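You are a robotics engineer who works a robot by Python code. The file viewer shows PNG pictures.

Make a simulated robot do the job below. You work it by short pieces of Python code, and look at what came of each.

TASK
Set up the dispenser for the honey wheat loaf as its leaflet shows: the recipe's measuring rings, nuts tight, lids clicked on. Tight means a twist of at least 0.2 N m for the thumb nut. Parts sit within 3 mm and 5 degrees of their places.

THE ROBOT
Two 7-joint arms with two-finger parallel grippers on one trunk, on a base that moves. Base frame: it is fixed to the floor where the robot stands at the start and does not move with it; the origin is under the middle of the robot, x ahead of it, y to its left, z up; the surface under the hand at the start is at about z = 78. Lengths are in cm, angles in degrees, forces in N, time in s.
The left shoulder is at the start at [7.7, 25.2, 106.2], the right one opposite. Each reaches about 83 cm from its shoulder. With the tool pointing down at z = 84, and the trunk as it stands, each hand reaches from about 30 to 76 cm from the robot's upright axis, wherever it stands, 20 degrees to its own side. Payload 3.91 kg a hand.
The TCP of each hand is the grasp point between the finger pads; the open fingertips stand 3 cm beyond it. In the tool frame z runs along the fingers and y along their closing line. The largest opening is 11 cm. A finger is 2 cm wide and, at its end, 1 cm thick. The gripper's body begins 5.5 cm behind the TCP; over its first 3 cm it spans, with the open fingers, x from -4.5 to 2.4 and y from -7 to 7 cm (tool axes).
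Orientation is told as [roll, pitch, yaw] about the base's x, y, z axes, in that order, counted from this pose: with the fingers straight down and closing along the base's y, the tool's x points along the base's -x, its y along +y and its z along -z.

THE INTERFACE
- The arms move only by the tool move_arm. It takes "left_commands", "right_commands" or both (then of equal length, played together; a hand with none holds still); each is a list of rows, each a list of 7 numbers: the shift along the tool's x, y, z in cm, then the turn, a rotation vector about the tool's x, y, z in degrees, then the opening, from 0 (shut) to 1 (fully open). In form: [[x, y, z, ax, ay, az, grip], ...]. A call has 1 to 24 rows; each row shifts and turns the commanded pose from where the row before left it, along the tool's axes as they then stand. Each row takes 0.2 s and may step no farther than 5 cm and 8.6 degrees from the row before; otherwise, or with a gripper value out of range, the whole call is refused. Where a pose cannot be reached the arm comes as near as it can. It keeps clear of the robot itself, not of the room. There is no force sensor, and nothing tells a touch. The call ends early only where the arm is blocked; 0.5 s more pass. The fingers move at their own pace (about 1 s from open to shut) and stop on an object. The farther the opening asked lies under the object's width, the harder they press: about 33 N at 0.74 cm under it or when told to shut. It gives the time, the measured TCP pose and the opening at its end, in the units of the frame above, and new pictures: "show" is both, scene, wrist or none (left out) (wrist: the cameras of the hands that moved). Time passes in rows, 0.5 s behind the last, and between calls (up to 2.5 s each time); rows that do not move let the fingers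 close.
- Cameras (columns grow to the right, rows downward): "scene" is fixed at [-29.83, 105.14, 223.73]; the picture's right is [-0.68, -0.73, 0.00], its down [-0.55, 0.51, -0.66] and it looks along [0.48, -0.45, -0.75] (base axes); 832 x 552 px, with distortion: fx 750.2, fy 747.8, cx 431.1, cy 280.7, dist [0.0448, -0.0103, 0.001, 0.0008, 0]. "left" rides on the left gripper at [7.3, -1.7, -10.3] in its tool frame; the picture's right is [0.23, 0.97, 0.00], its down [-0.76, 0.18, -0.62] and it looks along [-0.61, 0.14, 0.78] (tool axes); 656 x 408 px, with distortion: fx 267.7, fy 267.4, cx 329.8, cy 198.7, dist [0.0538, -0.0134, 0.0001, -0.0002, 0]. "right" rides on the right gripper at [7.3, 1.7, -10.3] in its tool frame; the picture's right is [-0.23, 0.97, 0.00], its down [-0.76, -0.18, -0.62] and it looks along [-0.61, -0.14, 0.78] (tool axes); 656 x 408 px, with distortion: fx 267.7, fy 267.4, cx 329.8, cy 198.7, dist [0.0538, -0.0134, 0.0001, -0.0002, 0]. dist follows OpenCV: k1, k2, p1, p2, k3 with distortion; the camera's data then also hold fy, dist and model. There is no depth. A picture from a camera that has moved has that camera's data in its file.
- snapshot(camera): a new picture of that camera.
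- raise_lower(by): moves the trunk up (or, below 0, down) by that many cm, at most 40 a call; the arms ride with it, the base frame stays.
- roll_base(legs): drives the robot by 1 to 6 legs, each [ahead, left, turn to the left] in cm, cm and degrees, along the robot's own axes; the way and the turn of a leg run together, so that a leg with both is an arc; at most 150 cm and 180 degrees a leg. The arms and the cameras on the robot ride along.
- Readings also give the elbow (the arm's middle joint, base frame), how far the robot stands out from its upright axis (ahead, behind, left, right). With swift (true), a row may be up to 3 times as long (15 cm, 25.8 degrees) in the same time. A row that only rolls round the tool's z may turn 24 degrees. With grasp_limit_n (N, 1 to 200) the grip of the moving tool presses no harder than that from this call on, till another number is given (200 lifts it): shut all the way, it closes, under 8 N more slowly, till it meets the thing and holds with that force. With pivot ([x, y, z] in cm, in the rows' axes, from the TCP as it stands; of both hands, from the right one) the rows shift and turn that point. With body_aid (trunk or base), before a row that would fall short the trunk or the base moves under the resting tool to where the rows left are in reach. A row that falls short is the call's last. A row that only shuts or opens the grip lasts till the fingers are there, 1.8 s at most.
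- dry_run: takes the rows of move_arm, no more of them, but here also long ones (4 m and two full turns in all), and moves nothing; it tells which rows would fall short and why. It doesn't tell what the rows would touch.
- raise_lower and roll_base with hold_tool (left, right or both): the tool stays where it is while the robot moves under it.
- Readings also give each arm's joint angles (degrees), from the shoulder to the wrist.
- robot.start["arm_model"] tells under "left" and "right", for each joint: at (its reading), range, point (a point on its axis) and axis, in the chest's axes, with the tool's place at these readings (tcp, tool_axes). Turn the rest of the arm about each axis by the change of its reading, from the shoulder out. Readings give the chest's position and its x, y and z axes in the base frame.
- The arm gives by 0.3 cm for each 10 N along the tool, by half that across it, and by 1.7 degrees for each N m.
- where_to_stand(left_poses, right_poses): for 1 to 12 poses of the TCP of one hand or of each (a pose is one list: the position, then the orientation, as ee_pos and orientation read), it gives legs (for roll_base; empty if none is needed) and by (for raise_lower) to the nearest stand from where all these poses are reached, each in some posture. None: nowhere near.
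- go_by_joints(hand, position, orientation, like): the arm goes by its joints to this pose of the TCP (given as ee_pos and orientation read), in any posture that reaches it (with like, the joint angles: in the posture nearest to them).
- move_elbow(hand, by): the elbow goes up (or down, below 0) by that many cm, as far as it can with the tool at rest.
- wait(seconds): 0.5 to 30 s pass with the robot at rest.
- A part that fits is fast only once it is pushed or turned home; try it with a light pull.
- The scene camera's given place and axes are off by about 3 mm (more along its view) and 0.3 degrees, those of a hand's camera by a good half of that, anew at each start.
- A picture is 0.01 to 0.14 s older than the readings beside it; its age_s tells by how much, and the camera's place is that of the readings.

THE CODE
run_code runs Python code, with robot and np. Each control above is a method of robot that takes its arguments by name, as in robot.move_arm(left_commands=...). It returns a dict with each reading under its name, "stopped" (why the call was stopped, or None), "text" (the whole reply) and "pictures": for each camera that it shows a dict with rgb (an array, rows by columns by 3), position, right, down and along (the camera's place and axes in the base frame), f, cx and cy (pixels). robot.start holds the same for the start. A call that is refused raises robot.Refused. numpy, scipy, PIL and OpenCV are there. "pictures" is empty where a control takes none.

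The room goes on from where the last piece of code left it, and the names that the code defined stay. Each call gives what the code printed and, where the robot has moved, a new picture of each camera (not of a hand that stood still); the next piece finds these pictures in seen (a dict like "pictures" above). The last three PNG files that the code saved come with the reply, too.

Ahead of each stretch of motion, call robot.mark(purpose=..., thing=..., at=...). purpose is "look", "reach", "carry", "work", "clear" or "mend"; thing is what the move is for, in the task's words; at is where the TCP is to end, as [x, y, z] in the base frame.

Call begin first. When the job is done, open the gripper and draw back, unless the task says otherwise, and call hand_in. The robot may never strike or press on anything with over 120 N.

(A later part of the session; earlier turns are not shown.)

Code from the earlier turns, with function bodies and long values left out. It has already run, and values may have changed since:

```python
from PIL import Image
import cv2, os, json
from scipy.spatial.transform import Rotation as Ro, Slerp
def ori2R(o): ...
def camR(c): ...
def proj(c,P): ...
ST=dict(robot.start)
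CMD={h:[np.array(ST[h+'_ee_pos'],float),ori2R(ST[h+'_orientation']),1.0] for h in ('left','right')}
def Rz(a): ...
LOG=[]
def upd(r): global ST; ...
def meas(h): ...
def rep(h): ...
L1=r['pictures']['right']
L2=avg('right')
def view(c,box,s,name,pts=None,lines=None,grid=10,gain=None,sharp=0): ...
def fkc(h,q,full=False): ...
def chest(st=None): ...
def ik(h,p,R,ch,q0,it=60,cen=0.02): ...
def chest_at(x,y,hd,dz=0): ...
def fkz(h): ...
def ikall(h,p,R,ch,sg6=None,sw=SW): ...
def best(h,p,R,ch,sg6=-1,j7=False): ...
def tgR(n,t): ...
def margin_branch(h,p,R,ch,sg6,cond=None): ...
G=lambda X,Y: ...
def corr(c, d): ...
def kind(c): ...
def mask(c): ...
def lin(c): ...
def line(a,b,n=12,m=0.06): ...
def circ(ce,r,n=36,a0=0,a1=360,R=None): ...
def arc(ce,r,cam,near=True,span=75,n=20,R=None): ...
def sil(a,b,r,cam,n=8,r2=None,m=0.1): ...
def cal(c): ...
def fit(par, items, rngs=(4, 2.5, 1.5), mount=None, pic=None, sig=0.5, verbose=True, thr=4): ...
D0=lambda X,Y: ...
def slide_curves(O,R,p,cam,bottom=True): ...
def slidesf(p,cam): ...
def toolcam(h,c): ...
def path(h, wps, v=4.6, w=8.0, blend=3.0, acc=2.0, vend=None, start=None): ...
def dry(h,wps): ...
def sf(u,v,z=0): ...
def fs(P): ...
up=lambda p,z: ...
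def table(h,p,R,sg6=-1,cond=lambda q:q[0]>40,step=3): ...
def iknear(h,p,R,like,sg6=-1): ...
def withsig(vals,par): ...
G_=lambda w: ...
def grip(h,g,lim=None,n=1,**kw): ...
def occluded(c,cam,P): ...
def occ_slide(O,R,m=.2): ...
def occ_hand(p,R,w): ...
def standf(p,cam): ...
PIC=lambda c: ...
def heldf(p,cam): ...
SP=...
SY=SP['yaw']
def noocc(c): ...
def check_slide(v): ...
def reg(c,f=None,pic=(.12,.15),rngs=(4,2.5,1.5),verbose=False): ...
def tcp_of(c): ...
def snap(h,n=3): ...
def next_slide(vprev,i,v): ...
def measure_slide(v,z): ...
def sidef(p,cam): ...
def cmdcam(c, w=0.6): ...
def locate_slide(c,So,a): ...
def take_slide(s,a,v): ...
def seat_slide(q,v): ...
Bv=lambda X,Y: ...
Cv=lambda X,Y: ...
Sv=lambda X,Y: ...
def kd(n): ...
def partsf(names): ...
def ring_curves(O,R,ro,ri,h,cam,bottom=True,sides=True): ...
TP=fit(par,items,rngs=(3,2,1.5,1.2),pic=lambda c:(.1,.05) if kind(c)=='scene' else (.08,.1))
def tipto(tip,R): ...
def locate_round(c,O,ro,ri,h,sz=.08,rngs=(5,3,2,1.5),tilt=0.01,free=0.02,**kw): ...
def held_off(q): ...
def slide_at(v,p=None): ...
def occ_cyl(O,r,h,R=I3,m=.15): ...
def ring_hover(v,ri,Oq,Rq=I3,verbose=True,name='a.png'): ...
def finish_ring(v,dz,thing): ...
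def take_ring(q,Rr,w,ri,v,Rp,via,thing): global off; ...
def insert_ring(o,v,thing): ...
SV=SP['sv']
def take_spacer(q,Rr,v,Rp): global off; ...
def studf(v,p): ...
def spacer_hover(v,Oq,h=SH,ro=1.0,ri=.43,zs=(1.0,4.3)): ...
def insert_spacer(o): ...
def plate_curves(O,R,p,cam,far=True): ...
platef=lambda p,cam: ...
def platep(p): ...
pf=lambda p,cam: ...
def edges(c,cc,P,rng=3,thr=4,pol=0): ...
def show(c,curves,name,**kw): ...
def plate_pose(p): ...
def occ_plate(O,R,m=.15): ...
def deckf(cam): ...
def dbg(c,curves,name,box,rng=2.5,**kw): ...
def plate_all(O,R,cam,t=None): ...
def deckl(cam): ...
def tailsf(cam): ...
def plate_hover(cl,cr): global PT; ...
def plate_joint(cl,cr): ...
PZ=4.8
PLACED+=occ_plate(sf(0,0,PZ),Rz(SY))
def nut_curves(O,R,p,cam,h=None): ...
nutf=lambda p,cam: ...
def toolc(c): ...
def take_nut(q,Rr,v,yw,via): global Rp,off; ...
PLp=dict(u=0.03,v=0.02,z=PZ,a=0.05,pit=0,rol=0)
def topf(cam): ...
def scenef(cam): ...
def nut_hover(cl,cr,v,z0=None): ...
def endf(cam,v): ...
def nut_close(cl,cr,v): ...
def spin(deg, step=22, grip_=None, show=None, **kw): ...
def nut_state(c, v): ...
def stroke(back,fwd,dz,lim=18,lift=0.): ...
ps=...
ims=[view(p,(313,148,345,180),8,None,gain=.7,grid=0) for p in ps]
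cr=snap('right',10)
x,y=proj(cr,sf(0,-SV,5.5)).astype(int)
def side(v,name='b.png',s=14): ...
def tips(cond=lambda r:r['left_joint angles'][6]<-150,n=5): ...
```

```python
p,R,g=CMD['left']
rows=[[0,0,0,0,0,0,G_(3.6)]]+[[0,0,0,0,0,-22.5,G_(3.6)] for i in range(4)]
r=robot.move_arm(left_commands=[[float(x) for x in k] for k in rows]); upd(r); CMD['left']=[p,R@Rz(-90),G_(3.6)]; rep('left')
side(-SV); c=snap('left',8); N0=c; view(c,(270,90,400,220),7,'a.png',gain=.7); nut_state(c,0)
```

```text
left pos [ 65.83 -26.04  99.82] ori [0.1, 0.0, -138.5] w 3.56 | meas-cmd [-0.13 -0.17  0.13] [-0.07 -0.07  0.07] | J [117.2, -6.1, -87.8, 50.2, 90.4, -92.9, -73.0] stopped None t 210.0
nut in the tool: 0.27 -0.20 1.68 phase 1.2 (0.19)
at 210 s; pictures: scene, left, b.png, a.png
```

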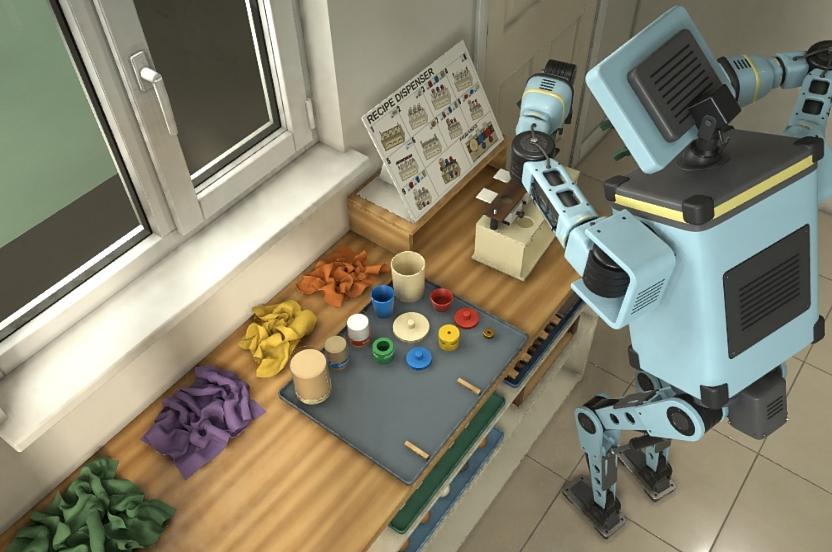

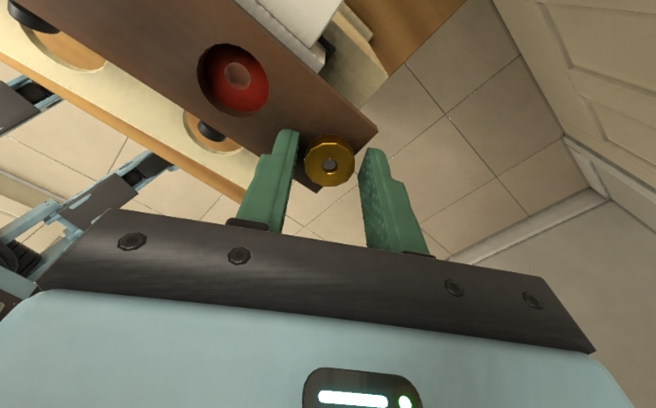

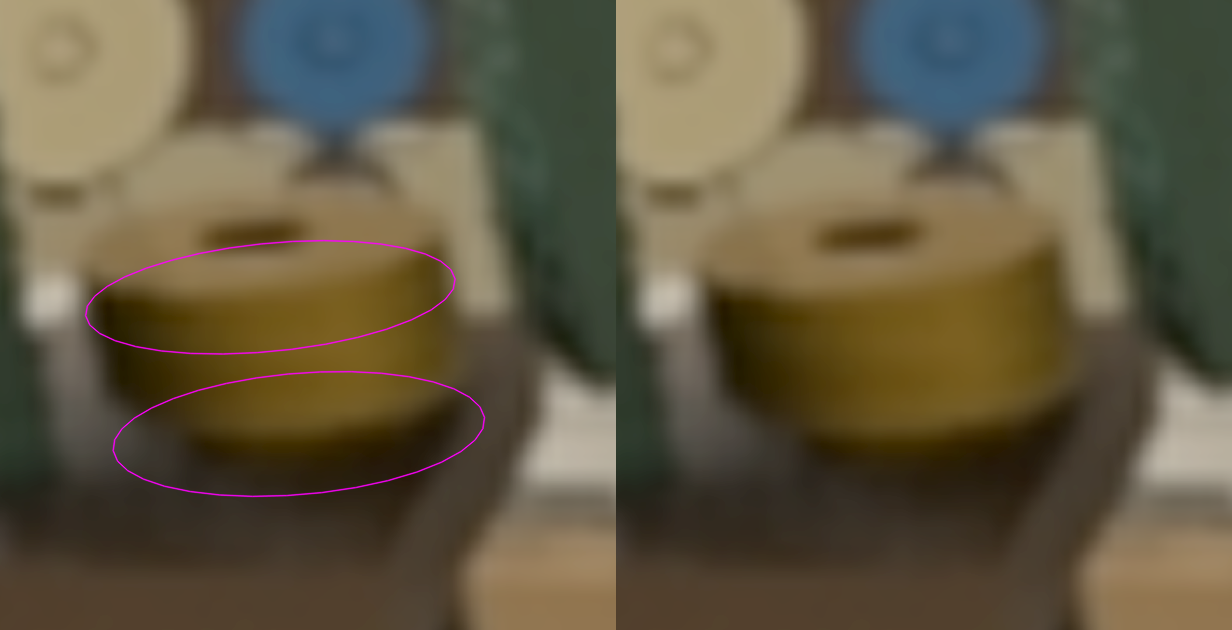

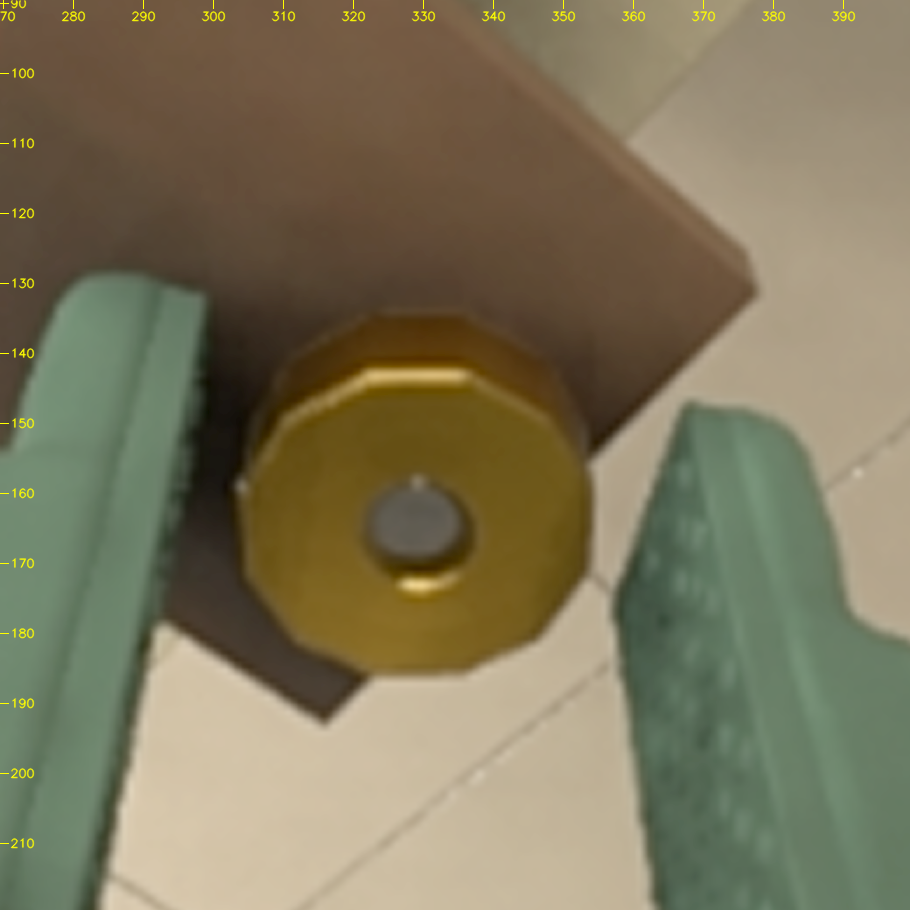

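```python
import inspect
cl=snap('left',4); cr=snap('right',4); cs=robot.snapshot(camera='scene')['pictures']['scene']
Image.fromarray(cl['rgb']).save('l.png'); Image.fromarray(cr['rgb']).save('r.png'); Image.fromarray(cs['rgb']).save('s.png')
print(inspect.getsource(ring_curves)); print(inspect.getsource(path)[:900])
```

```text
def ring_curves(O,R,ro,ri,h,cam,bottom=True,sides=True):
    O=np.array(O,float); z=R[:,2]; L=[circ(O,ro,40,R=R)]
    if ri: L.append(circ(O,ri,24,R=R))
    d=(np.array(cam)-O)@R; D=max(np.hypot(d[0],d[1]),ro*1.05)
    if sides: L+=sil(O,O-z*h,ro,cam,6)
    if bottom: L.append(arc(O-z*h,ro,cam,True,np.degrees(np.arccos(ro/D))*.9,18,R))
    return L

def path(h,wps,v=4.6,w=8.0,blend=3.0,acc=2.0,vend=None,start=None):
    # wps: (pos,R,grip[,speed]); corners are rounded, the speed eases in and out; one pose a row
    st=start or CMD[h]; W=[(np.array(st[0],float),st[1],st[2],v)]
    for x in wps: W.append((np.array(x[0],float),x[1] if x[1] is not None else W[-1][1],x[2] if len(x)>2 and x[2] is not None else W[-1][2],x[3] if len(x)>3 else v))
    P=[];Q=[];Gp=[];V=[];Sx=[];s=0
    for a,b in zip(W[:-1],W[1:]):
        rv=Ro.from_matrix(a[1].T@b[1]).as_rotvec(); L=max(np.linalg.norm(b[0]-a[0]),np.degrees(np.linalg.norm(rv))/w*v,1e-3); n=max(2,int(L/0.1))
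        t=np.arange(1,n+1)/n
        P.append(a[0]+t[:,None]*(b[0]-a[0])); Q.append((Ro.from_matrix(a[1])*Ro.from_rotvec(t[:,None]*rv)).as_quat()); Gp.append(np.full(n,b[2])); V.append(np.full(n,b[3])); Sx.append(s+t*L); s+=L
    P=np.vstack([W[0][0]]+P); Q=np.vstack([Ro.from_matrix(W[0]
at 210 s; pictures: l.png, r.png, s.png
```

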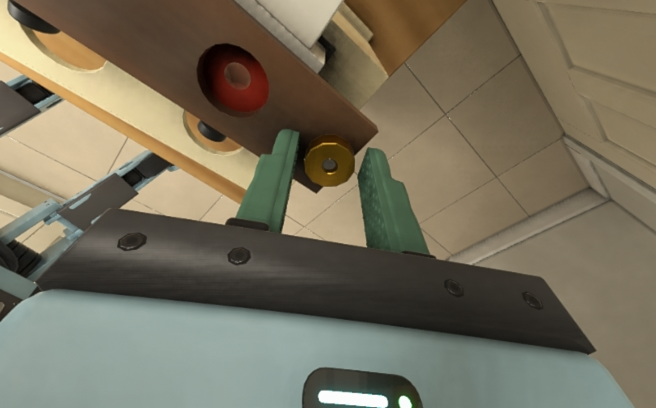

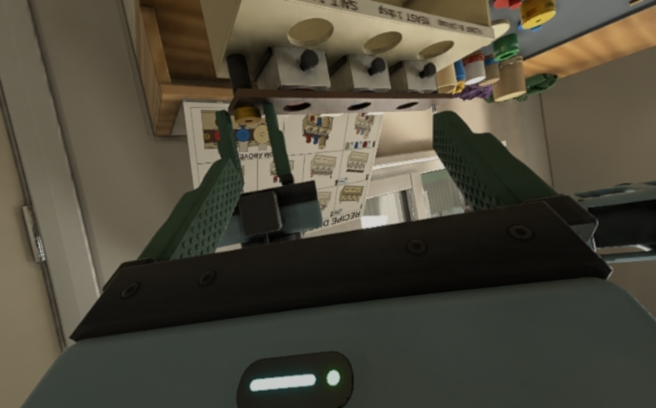

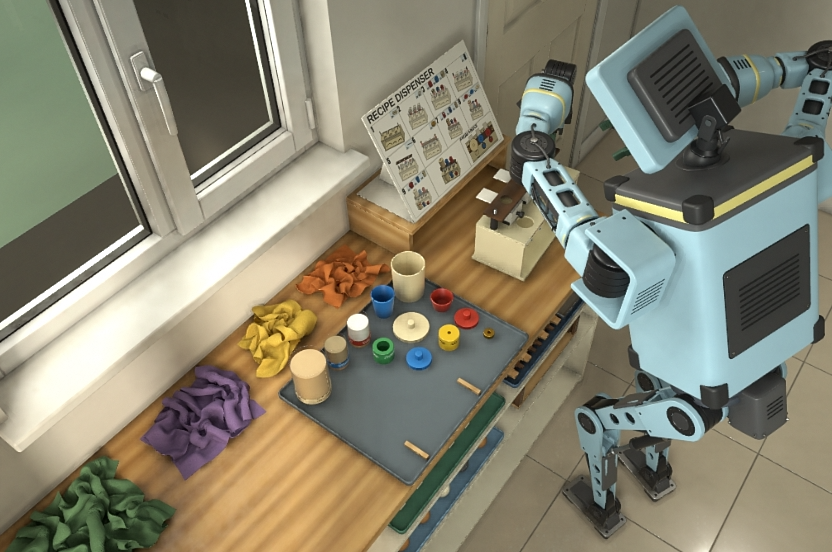

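```python
side(-SV,'b.png',s=16)
cr=snap('right',16); x,y=proj(cr,sf(0,-SV,4.5)).astype(int)
Image.fromarray(view(cr,(x-40,y-45,x+50,y+35),11,None,grid=0,gain=.6,sharp=.6)[::-1,::-1]).save('a.png')
print(x,y, fs(cal(cr)['position']))
for r in LOG[-22:]:
    print(r.get('clock'),np.round(r['left_ee_pos'],2),np.round(r['left_orientation'],2),r['left_width'],r['left_joint angles'][6])
```

```text
243 103 [-28.04 -23.24  14.43]
146.1 [39.11 37.07 85.06] [ 0.1  0.2 30.7] 4.01 53.4
147.2 [39.3  37.05 81.92] [ 0.1  0.2 30.7] 3.83 55.3
148.3 [39.17 37.04 81.84] [ 0.2  0.2 31.1] 2.61 55.6
152.8 [ 65.74 -25.62 103.53] [-0.1  0.3 83.1] 2.61 148.4
153.5 [ 65.94 -25.73 101.29] [ 0.   0.3 83.1] 2.61 148.3
154.5 [ 65.87 -25.81 100.32] [ 0.   0.3 83.1] 2.61 148.4
155.4 [ 65.83 -25.86 100.33] [ 0.   0.2 83.2] 2.6 148.2
155.8 [ 65.83 -25.86 100.31] [ 0.1  0.1 83.2] 2.58 148.3
159.2 [ 65.95 -25.8  100.16] [ -0.1  -0.1 131.6] 2.53 -163.5
163.7 [ 65.88 -25.82  99.95] [  0.1   0.  101.4] 2.56 166.4
167.1 [ 65.93 -25.64  99.78] [ -0.3  -0.2 131.6] 2.5 -163.1
171.7 [ 65.87 -25.92  99.9 ] [  0.2   0.  101.7] 2.59 166.7
175.1 [ 65.8  -25.69  99.74] [ -0.1  -0.3 131.3] 2.51 -163.4
179.9 [ 65.97 -25.86 100.04] [  0.1   0.  101.5] 2.59 166.8
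183.4 [ 66.07 -25.8   99.76] [  0.   -0.2 131.2] 2.51 -163.6
188.1 [ 65.82 -25.79 100.01] [  0.1   0.  101.5] 2.59 167.0
191.8 [ 65.82 -25.76  99.96] [  0.   -0.4 131.1] 2.53 -163.7
196.5 [ 65.75 -25.83  99.81] [  0.1  -0.1 101.8] 2.59 166.8
200.0 [ 65.75 -25.84  99.78] [ -0.1  -0.3 131.5] 2.58 -163.3
204.7 [ 65.73 -25.84  99.82] [  0.    0.1 101.3] 2.61 166.7
208.2 [ 65.95 -25.89  99.66] [ -0.1  -0.1 131.5] 2.58 -163.2
210.0 [ 65.83 -26.04  99.82] [   0.1    0.  -138.5] 3.56 -73.0
at 210 s; pictures: b.png, a.png
```

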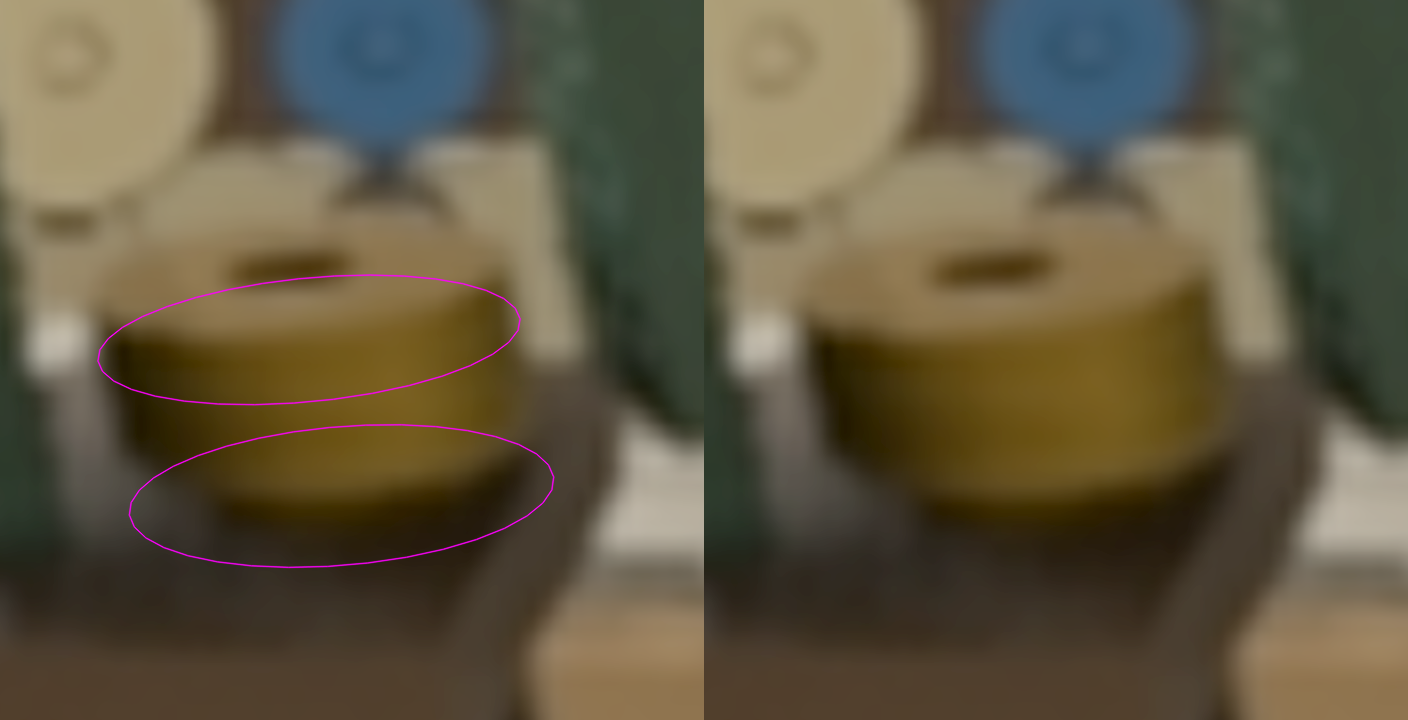

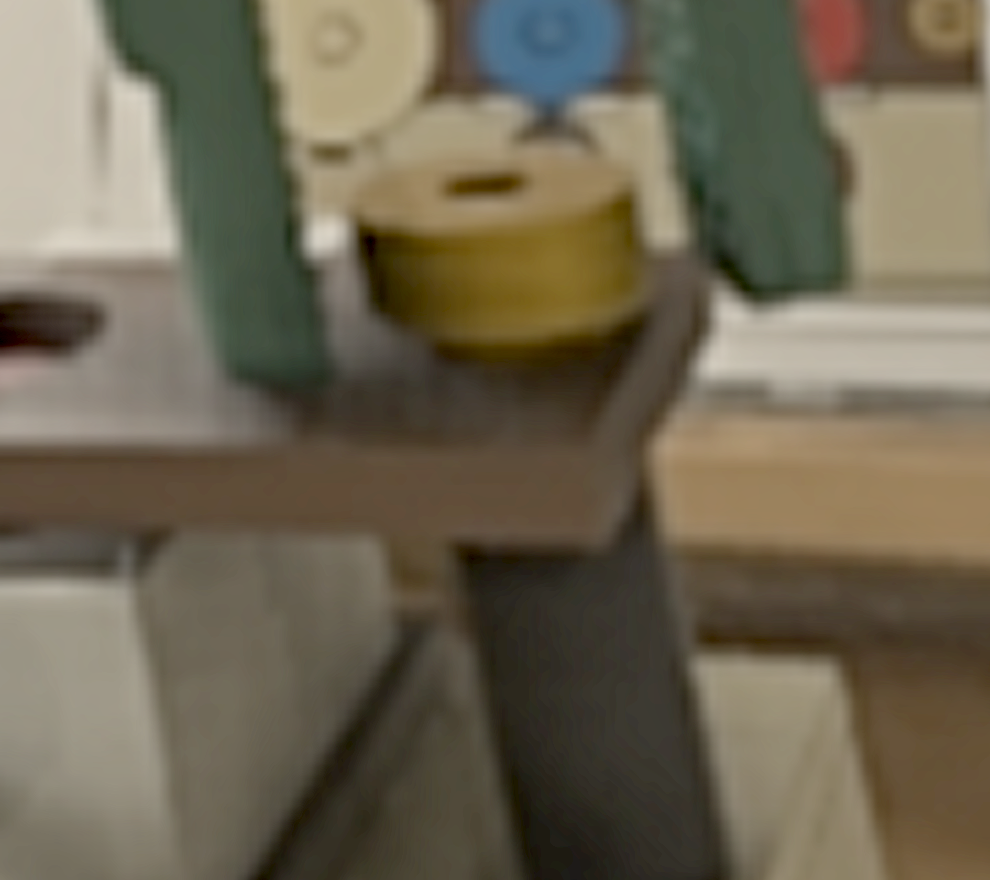

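```python
pics={k:v for k,v in globals().items() if isinstance(v,dict) and 'rgb' in v}
for k,v in pics.items():
    print(k,v.get('cam'),v['rgb'].shape,np.round(v['position'],1),v.get('st',{}).get('clock'))
H=nut_state(cl,0)
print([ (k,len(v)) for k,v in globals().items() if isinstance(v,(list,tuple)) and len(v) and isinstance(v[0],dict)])
```

```text
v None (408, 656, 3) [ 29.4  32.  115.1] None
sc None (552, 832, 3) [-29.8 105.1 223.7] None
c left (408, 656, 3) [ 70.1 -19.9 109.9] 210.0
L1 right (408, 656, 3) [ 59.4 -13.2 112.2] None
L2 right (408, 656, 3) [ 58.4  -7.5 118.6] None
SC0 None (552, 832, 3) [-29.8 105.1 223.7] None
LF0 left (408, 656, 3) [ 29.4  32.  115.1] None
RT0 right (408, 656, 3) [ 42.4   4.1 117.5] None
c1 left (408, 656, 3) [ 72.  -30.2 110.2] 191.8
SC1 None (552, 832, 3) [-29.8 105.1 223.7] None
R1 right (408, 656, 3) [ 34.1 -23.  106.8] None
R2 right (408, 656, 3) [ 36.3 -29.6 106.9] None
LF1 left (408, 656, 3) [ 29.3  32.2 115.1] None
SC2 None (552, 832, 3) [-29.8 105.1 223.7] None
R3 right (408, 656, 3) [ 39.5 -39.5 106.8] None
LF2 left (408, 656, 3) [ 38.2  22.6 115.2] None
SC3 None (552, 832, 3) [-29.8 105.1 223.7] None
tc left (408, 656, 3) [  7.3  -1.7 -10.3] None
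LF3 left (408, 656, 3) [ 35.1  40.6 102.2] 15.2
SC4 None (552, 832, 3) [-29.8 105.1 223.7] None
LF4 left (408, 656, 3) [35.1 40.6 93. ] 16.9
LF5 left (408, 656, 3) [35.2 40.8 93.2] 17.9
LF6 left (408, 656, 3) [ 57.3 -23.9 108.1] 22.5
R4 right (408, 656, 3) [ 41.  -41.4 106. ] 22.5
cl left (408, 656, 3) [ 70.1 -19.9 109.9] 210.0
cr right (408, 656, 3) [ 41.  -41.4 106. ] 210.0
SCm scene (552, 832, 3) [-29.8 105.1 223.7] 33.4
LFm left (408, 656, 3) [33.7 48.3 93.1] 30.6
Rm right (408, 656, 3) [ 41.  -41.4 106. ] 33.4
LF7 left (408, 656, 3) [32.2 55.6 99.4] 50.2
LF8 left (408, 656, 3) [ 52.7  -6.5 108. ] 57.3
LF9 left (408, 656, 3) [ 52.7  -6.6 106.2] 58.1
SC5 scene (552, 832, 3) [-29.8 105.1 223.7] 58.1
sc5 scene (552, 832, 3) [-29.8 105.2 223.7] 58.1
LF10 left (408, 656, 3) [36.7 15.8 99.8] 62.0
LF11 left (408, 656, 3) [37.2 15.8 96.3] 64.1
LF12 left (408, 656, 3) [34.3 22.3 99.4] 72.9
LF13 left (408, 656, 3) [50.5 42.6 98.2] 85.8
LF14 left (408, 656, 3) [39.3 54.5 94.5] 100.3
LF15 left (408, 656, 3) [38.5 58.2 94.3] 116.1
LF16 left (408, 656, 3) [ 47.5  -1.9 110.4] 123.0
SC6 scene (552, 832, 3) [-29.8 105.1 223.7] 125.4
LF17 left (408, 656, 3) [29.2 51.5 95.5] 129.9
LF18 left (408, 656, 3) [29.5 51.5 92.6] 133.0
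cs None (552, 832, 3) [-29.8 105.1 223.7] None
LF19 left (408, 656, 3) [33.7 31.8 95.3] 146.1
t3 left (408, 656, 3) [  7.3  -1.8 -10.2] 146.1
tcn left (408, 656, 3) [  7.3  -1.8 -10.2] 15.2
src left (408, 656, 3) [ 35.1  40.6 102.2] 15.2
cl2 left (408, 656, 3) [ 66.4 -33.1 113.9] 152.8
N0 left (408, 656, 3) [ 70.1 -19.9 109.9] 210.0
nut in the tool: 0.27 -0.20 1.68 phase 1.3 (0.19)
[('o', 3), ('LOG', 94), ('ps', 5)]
at 210 s; pictures: none, as the robot has not moved
```

```python
n2=np.array([41.5,20.34,79.3]); print(TP)
ims=[]
for k in ['LF0','LF2','LF3','LF4','LF7','LF10','LF11','LF12','LF13','LF14','LF15','LF17','LF19','RT0','R1','R2','R3','R4','L1','L2']:
    c=globals()[k]
    for nn in (n2,np.array([39.2,37.0,79.3])):
        Q=(nn-c['position'])@camR(c).T
        if Q[2]<1: continue
        x,y=proj(c,nn)
        if 10<x<646 and 10<y<398:
            d=np.linalg.norm(Q); el=np.degrees(np.arcsin((c['position'][2]-nn[2])/d)); print(k,nn[:2],round(x),round(y),round(d,1),round(el))
            r=max(10,int(3.0*268/Q[2])); im=view(c,(int(x)-r,int(y)-r,int(x)+r,int(y)+r),240/(2*r),None,grid=0,gain=.7); im=cv2.resize(im,(240,240)); cv2.putText(im,k,(4,16),0,.5,(255,255,0),1); ims.append(im)
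while len(ims)%6: ims.append(np.zeros((240,240,3),np.uint8))
Image.fromarray(np.vstack([np.hstack(ims[i:i+6]) for i in range(0,len(ims),6)])).save('a.png')
Image.fromarray(np.vstack([L1['rgb'],L2['rgb']])[::-1,::-1]).resize((1312//2*2,1632)).save('b.png')
```

```text
{'redringx': 53.78377416815295, 'redringy': 49.3328233728586, 'redringri': 0.5558365288848354, 'blueringx': 36.072418591605235, 'blueringy': 24.99521253331186, 'blueringri': 1.0546105525724903, 'creamringx': 37.35615581805551, 'creamringy': 18.499899023514047, 'creamringri': 2.2411619365522046, 'spAx': 50.1824210435391, 'spAy': 58.14940090782563, 'spAri': 0.3893147262049074, 'spBx': 49.375842859910136, 'spBy': 62.28984445705151, 'spBri': 0.3899996361284954, 'nut1x': 39.20915330512922, 'nut1y': 36.93910646662815, 'nut1ri': 0.41853199464867724, 'nut2x': 41.500266960971665, 'nut2y': 20.341937179845353, 'nut2ri': 0.4057263487190838, 'ringro': 2.4635167407972203, 'ringh': 3.9106624093143454, 'spro': 0.9843275627763212, 'sph': 4.02651775721164, 'nutro': 1.3058332696623698, 'nuth': 1.1330567247718293, 'zf': 78.50539661626854}
LF0 [41.5  20.34] 216 76 39.5 65
LF0 [39.2 37. ] 350 90 37.4 73
LF2 [41.5  20.34] 306 16 36.1 84
LF2 [39.2 37. ] 461 14 38.7 68
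LF3 [39.2 37. ] 257 20 23.6 77
LF4 [39.2 37. ] 217 44 14.8 68
LF7 [41.5  20.34] 345 207 41.6 29
LF10 [41.5  20.34] 295 192 21.5 72
LF10 [39.2 37. ] 423 309 29.5 44
LF11 [41.5  20.34] 286 203 18.1 70
LF11 [39.2 37. ] 414 351 27.2 39
LF12 [41.5  20.34] 229 160 21.5 70
LF12 [39.2 37. ] 408 253 25.4 52
LF17 [41.5  20.34] 317 328 37.2 26
LF17 [39.2 37. ] 366 238 23.9 43
LF19 [39.2 37. ] 328 136 17.7 65
R1 [39.2 37. ] 552 26 66.1 25
R2 [39.2 37. ] 609 12 72.1 23
at 210 s; pictures: a.png, b.png
```

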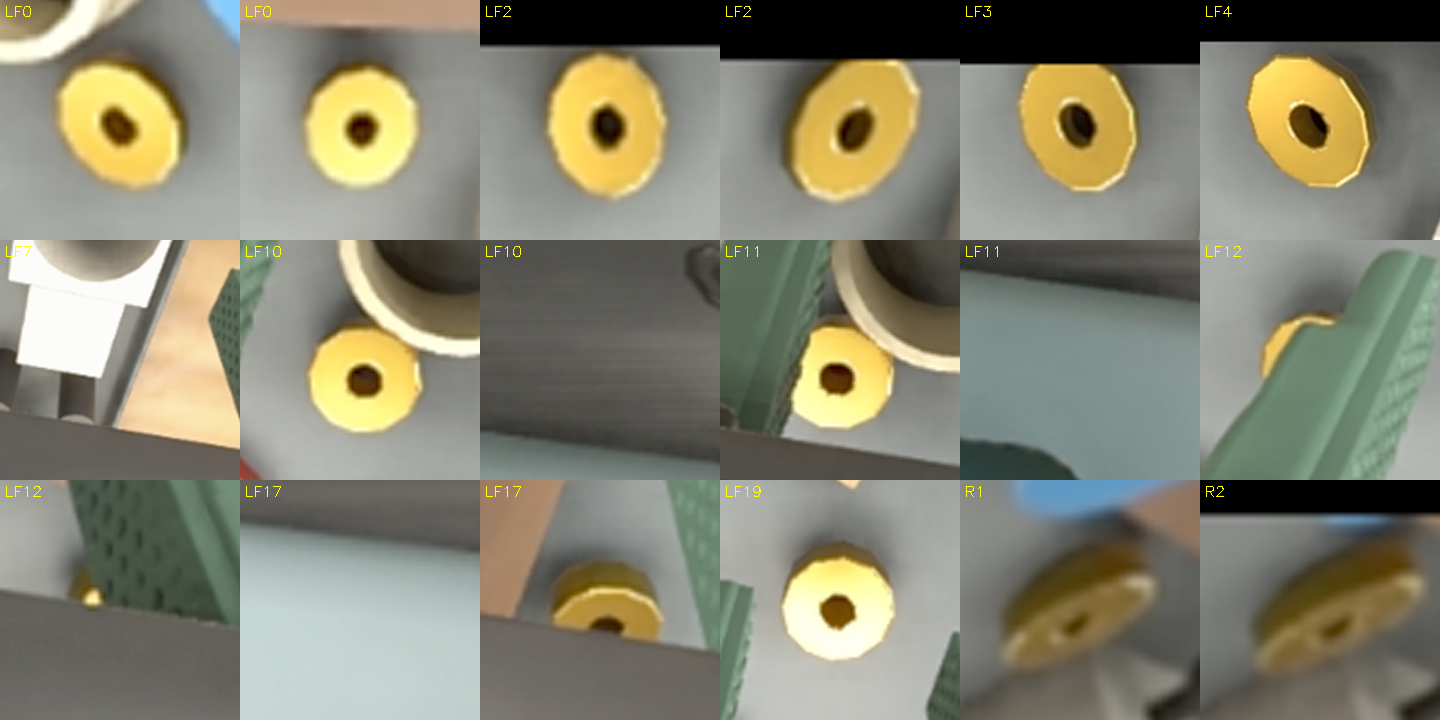

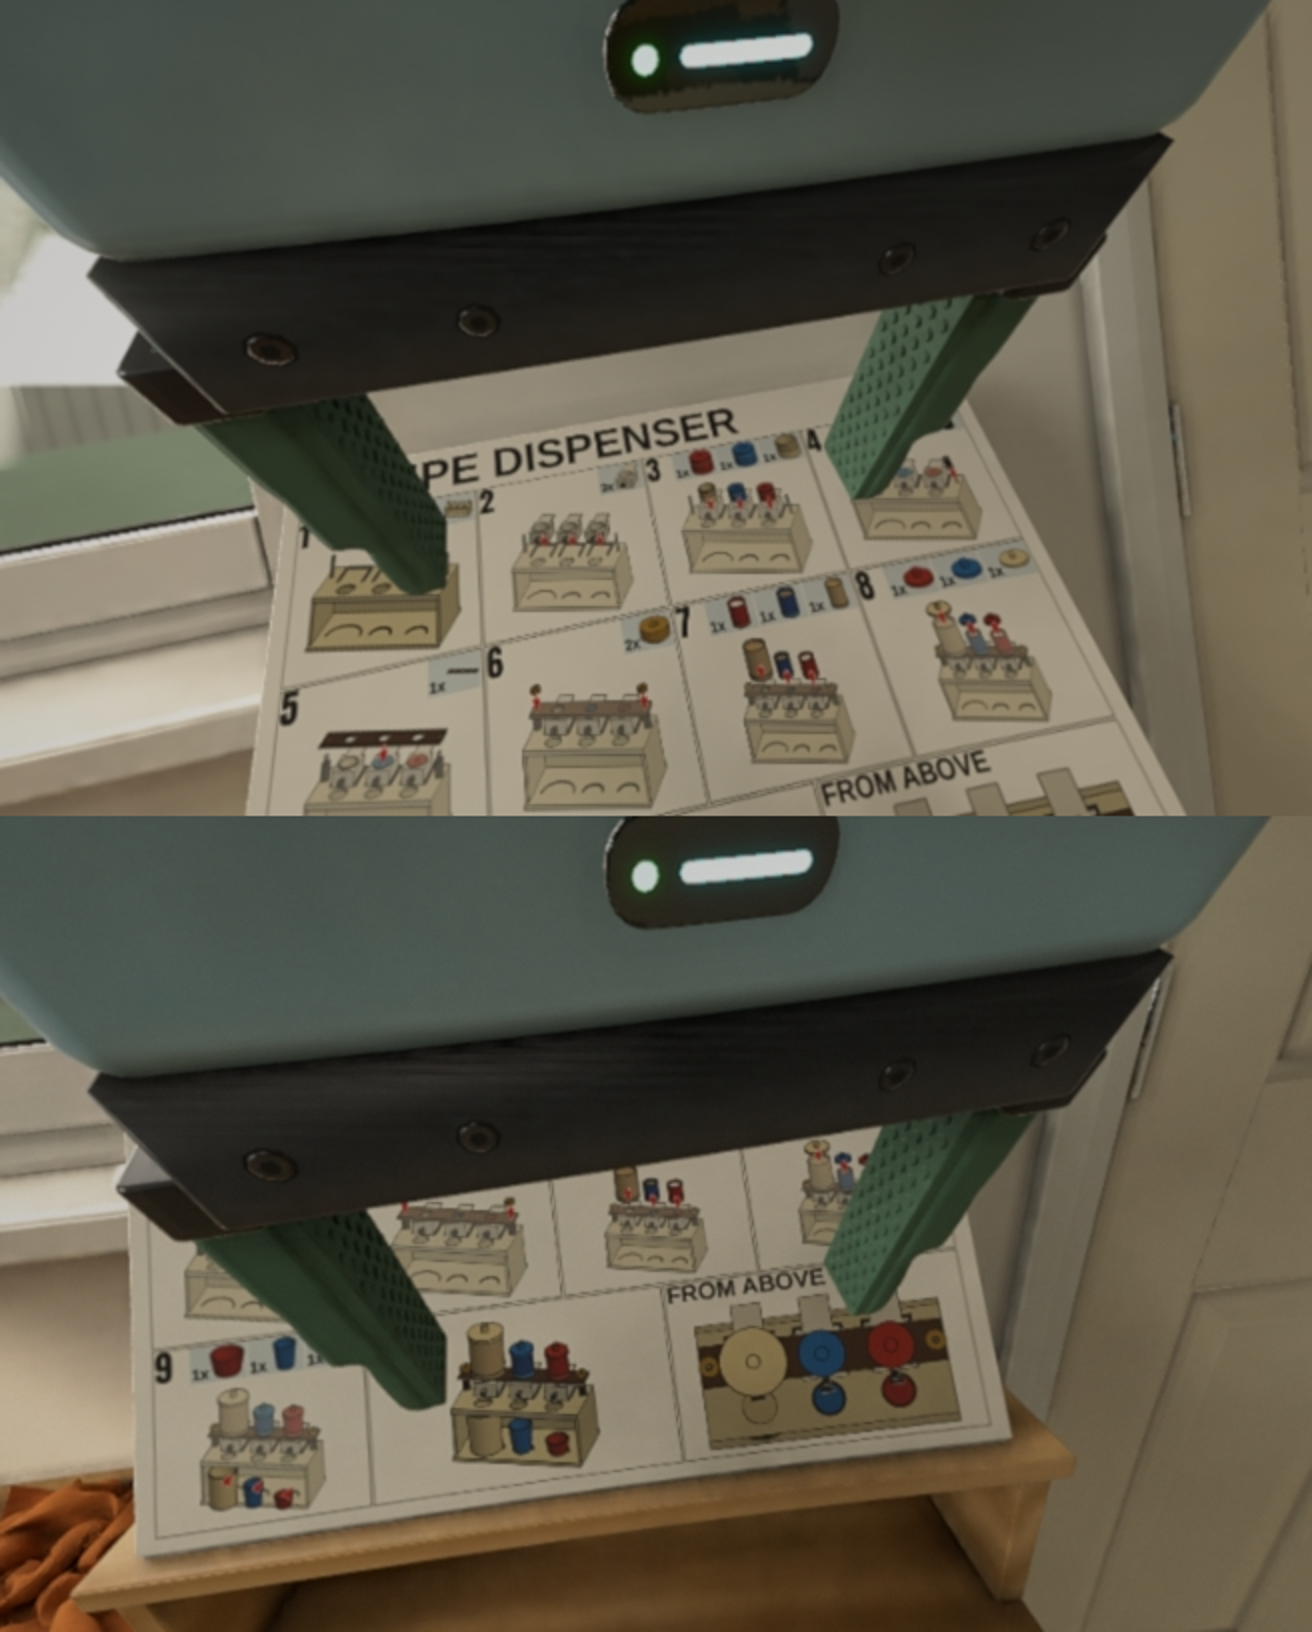

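```python
rs=[r for r in LOG if r.get('pictures') and 'left' in r['pictures'] and r['clock']>152]
print([(r['clock'],r['left_joint angles'][6]) for r in rs])
ims=[];ims2=[]
for r in rs:
    p=dict(r['pictures']['left']); p['cam']='left'
    if r['left_joint angles'][6]<-150:
        ims.append(view(p,(313,146,345,178),6,None,gain=.7,grid=0)); ims2.append(view(p,(282,115,378,211),2,None,gain=.7,grid=0))
        print(r['clock'],end=' '); nut_state(p,0)
Image.fromarray(np.vstack([np.hstack(ims),np.hstack(ims2)])).save('a.png')
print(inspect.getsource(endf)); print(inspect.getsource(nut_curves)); print(rs[-1]['text'])
```

```text
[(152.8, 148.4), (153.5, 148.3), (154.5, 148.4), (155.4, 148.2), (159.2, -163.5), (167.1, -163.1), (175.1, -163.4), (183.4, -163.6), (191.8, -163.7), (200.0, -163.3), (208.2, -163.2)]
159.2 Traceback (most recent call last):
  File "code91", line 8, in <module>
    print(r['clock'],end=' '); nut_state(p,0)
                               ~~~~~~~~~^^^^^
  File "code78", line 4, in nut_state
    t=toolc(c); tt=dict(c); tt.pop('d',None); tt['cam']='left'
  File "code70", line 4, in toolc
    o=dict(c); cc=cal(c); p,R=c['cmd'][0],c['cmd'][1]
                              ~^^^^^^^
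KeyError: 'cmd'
at 210 s; pictures: none, as the robot has not moved
```

```python
ims=[];ims2=[]
for r in rs:
    p=dict(r['pictures']['left']); p['cam']='left'; p['cmd']=[np.array(r['left_ee_pos']),ori2R(r['left_orientation']),0]; p['st']=r
    if r['left_joint angles'][6]<-150:
        ims.append(view(p,(313,146,345,178),6,None,gain=.7,grid=0)); ims2.append(view(p,(282,115,378,211),2,None,gain=.7,grid=0))
        print(r['clock'],end=' '); H=nut_state(p,0)
        p['occ']=occ_hand(p['cmd'][0],p['cmd'][1],2.6)+occ_cyl(sf(0,-SV,6.4),1.4,1.2,m=.1)
        fit({},[(p,lambda q,cam:endf(cam,-SV))],rngs=(4,2.5,1.5,1.2),pic=(.2,.15),thr=2.5,verbose=False)
        B_=fit(dict(u=(0,.03),v=(-SV,.03),z=(6.4,.4)),[(noocc(p),lambda q,cam:[circ(sf(q['u'],q['v'],q['z']),.43,24),circ(sf(q['u'],q['v'],q['z']),1.3,48)])],rngs=(4,2.5,1.5),verbose=False)
        print('    ',{k:round(v,2) for k,v in B_.items()},np.round(fs(cal(p)['position']),2))
Image.fromarray(np.vstack([np.hstack(ims),np.hstack(ims2)])).save('a.png')
print(rs[-1]['text'])
```

```text
159.2 nut in the tool: 0.08 -0.17 1.87 phase 12.5 (0.29)
     {'u': 0.02, 'v': -14.76, 'z': 6.54} [  4.67 -20.52  18.42]
167.1 nut in the tool: 0.07 -0.15 1.83 phase 7.4 (0.36)
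     {'u': 0.02, 'v': -14.77, 'z': 6.39} [  4.61 -20.49  18.16]
175.1 nut in the tool: 0.19 -0.17 1.83 phase 27.8 (0.32)
     {'u': 0.02, 'v': -14.77, 'z': 6.29} [  4.61 -20.46  18.16]
183.4 nut in the tool: 0.09 -0.16 1.94 phase 24.1 (0.26)
     {'u': 0.02, 'v': -14.76, 'z': 6.15} [  4.64 -20.57  18.15]
191.8 nut in the tool: 0.16 -0.17 2.00 phase 1.6 (0.30)
     {'u': 0.03, 'v': -14.77, 'z': 6.09} [  4.66 -20.54  18.15]
200.0 nut in the tool: 0.12 -0.17 1.93 phase 1.4 (0.30)
     {'u': 0.01, 'v': -14.77, 'z': 6.12} [  4.62 -20.53  18.1 ]
208.2 nut in the tool: 0.09 -0.17 1.86 phase 3.8 (0.29)
     {'u': 0.0, 'v': -14.78, 'z': 6.14} [  4.61 -20.51  18.07]
clock: 208.2
left_ee_pos: [65.95, -25.89, 99.66]
left_orientation: [-0.1, -0.1, 131.5]
left_width: 2.58
left_joint angles: [117.2, -6.3, -87.6, 49.8, 90.3, -93.1, -163.2]
left_elbow: [50.36, 0.76, 116.85]
right_ee_pos: [49.96, -32.08, 105.84]
right_orientation: [0.0, -55.1, 53.8]
right_width: 11.01
right_joint angles: [144.2, 64.4, -120.8, 134.2, -90.0, 23.9, -172.7]
right_elbow: [21.6, -68.41, 122.69]
left joints allow a turn about the tool's z of: [0.0, -330.0]
trunk travel left (down, up): [-41.7, 9.7]
robot x, y, heading: [9.26, -11.44, -9.2]
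stands out: [67.5, 28.3, 31.3, 61.2]
chest position: [13.24, -12.15, 116.48]
chest axes: [[0.896, -0.143, -0.4205], [0.1575, 0.9875, 0.0], [0.4152, -0.0662, 0.9073]]
at 210 s; pictures: a.png
```

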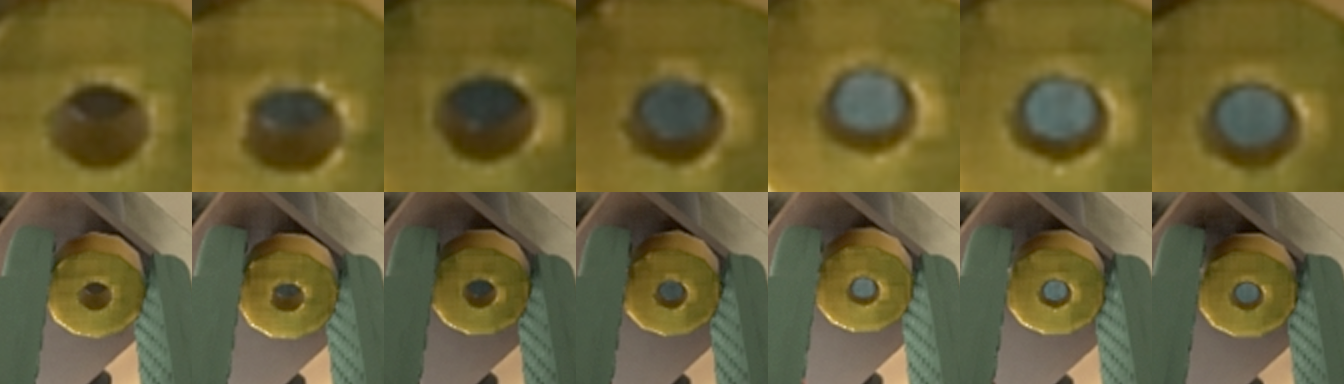

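```python
robot.mark(purpose='work',thing='tighten the thumb nut',at=CMD['left'][0].tolist())
grip('left',0,lim=27)
c0=snap('left',4); nut_state(c0,0)
r=spin(12,step=4,show='wrist')
c1=snap('left',4); nut_state(c1,0); cr=snap('right',4); x,y=proj(cr,CMD['left'][0]-[0,0,2.5]).astype(int)
Image.fromarray(np.hstack([view(c,(285,115,375,205),5,None,gain=.8,grid=0) for c in (c0,c1)]+[view(cr,(x-25,y-25,x+25,y+25),9,None,gain=.7,grid=0)[::-1,::-1]])).save('a.png')
```

```text
left pos [ 65.82 -25.82  99.65] ori [0.0, 0.0, -138.5] w 2.59 | meas-cmd [-0.14  0.05 -0.04] [0.   0.   0.07] | J [117.2, -6.0, -87.7, 50.5, 90.4, -93.0, -72.8] stopped None t 210.7
nut in the tool: 0.26 -0.17 1.70 phase 1.6 (0.21)
left pos [ 65.85 -25.81  99.66] ori [-0.4, -0.2, -150.5] w 2.6 | meas-cmd [-0.11  0.06 -0.03] [0.25 0.37 0.07] | J [116.9, -6.4, -87.2, 49.6, 89.9, -93.6, -85.3] stopped None t 211.9
nut in the tool: 0.23 -0.17 1.70 phase 22.9 (0.24)
at 212 s; pictures: scene, left, a.png
```

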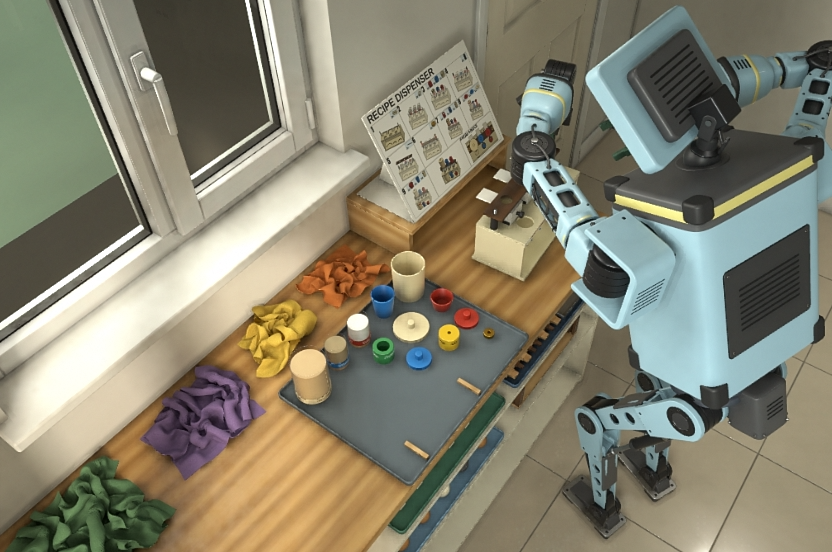

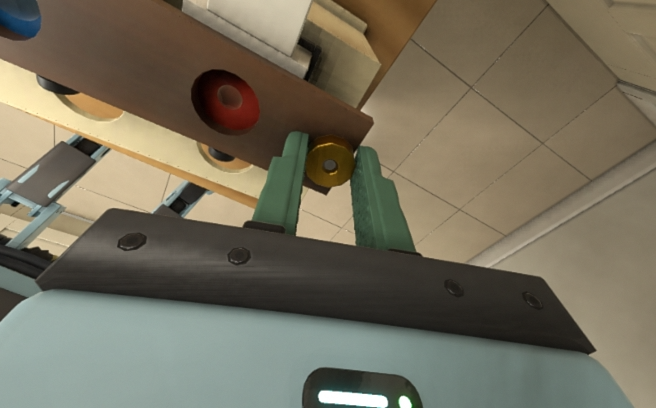

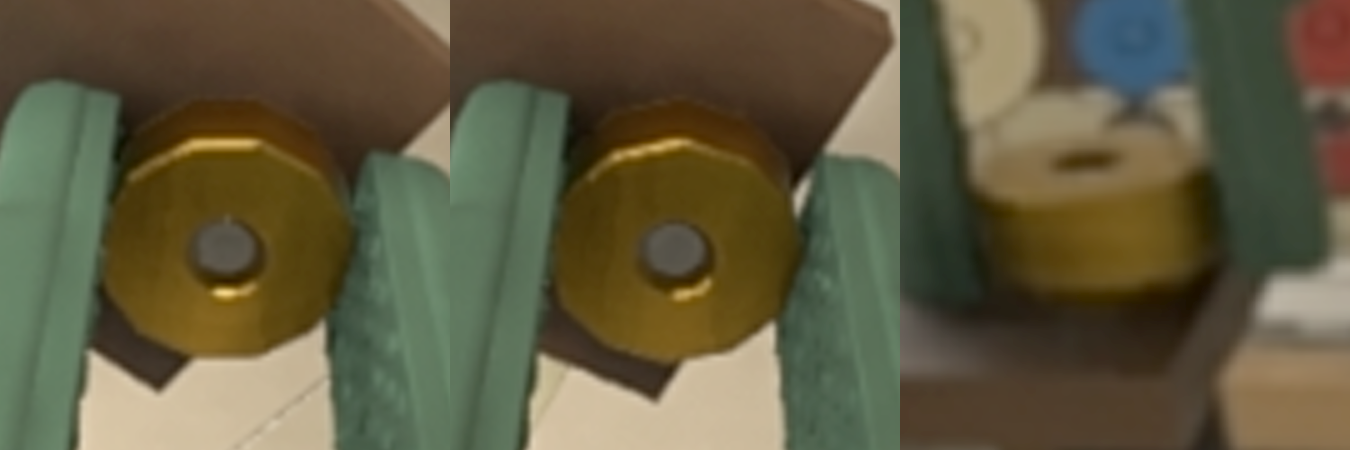

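```python
ims=[]
for p in (N0,c0,c1):
    p=dict(p); p.pop('d',None); p['occ']=occ_hand(p['cmd'][0],p['cmd'][1],p['st']['left_width'])+occ_cyl(sf(0,-SV,6.4),1.4,1.2,m=.1)
    fit({},[(p,lambda q,cam:endf(cam,-SV)+[circ(sf(0,0,PZ),1.61,40)])],rngs=(4,2.5,1.5,1.2),pic=(.2,.15),thr=2.5,verbose=True)
    B_=fit(dict(u=(0,.03),v=(-SV,.03),z=(6.3,.4),h=(1.2,.3)),[(noocc(p),lambda q,cam:[circ(sf(q['u'],q['v'],q['z']),.43,24),circ(sf(q['u'],q['v'],q['z']),1.3,48),arc(sf(q['u'],q['v'],q['z']-q['h']),1.3,cam,True,45,16)])],rngs=(4,2.5,1.5),thr=2.5,verbose=True)
    print(np.round(fs(cal(p)['position']),2), np.round(fs(p['cmd'][0]+p['cmd'][1]@np.array([7.3,-1.75,-10.3])),2))
    cam=cal(p)['position']
    ims.append(show(p,endf(cam,-SV)+[circ(sf(0,-SV,B_['z']),1.3),arc(sf(0,-SV,4.8),1.3,cam,True,70,16)],None,s=6,box=(290,110,370,200),grid=0,gain=.7))
Image.fromarray(np.hstack(ims)).save('a.png')
side(-SV,'b.png',s=16)
```

```text
edges [(141, 0.18)]
u=0.05(0.02) v=-14.80(0.02) z=6.16(0.05) h=0.98(0.04)
  edges [(88, 0.41)]
[  5.75 -10.12  18.22] [  6.08 -10.03  18.36]

  edges [(136, 0.19)]
u=0.03(0.02) v=-14.80(0.02) z=6.14(0.05) h=1.04(0.05)
  edges [(70, 0.4)]
[  5.76 -10.11  18.22] [  6.08 -10.03  18.36]

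  edges [(147, 0.13)]
u=0.02(0.03) v=-14.80(0.02) z=6.13(0.05) h=0.98(0.05)
  edges [(71, 0.42)]
[  6.63 -11.43  18.21] [  6.94 -11.34  18.36]
at 212 s; pictures: a.png, b.png
```

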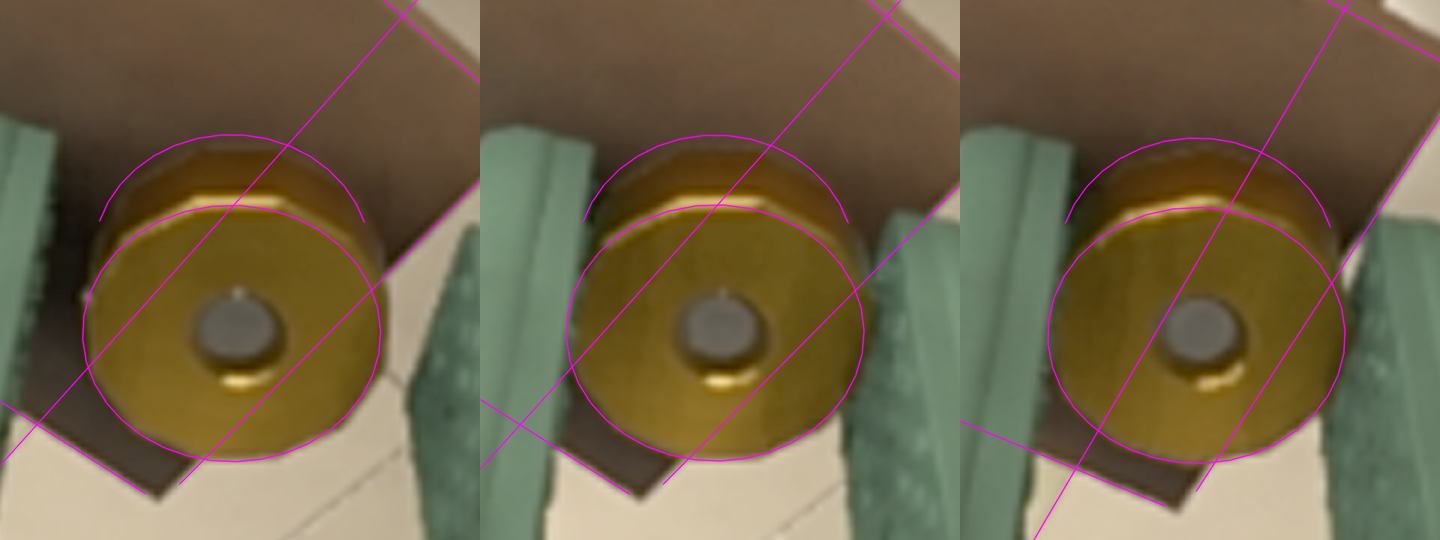

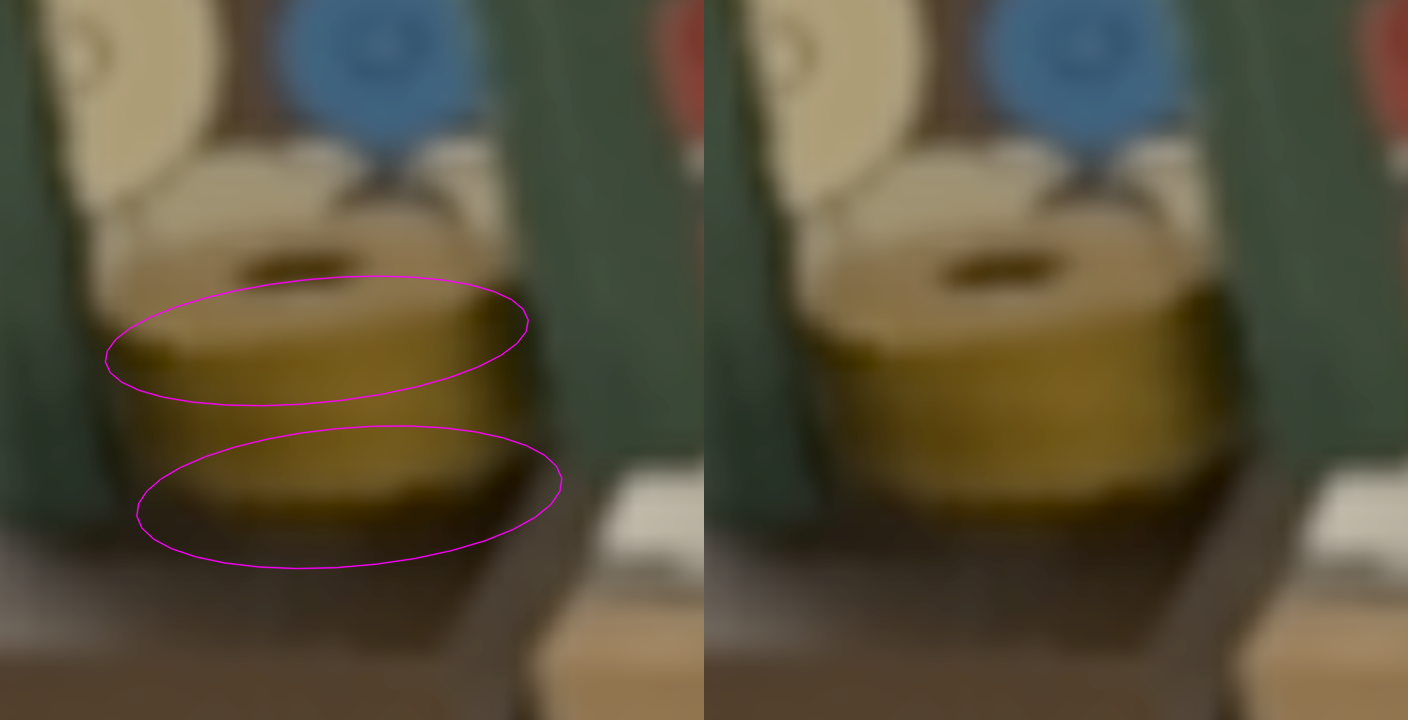

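```python
cs_=[c1]
for i in range(2):
    r=spin(24,step=12,grasp_limit_n=200)
    c=snap('left',6); nut_state(c,0); cs_.append(c)
    if abs(Ro.from_matrix(meas('left')[1]@CMD['left'][1].T).as_rotvec(degrees=True)[2])>1.2: break
Image.fromarray(np.hstack([view(c,(285,115,375,205),5,None,gain=.7,grid=0) for c in cs_])).save('a.png')
side(-SV,'b.png',s=12)
```

```text
left pos [ 65.79 -25.81  99.65] ori [-0.1, 0.0, -173.9] w 2.54 | meas-cmd [-0.17  0.06 -0.04] [0.1  0.01 0.67] | J [118.1, -6.0, -88.4, 50.6, 91.4, -92.9, -108.1] stopped None t 212.6
nut in the tool: 0.25 -0.15 1.77 phase 2.9 (0.33)
left pos [ 65.83 -25.8   99.67] ori [0.0, -0.3, 161.4] w 2.51 | meas-cmd [-0.13  0.07 -0.02] [ 0.1   0.28 -0.03] | J [117.4, -6.1, -87.1, 50.3, 90.2, -93.6, -133.1] stopped None t 213.4
nut in the tool: 0.16 -0.15 1.86 phase 11.0 (0.29)
at 213 s; pictures: scene, left, a.png, b.png
```

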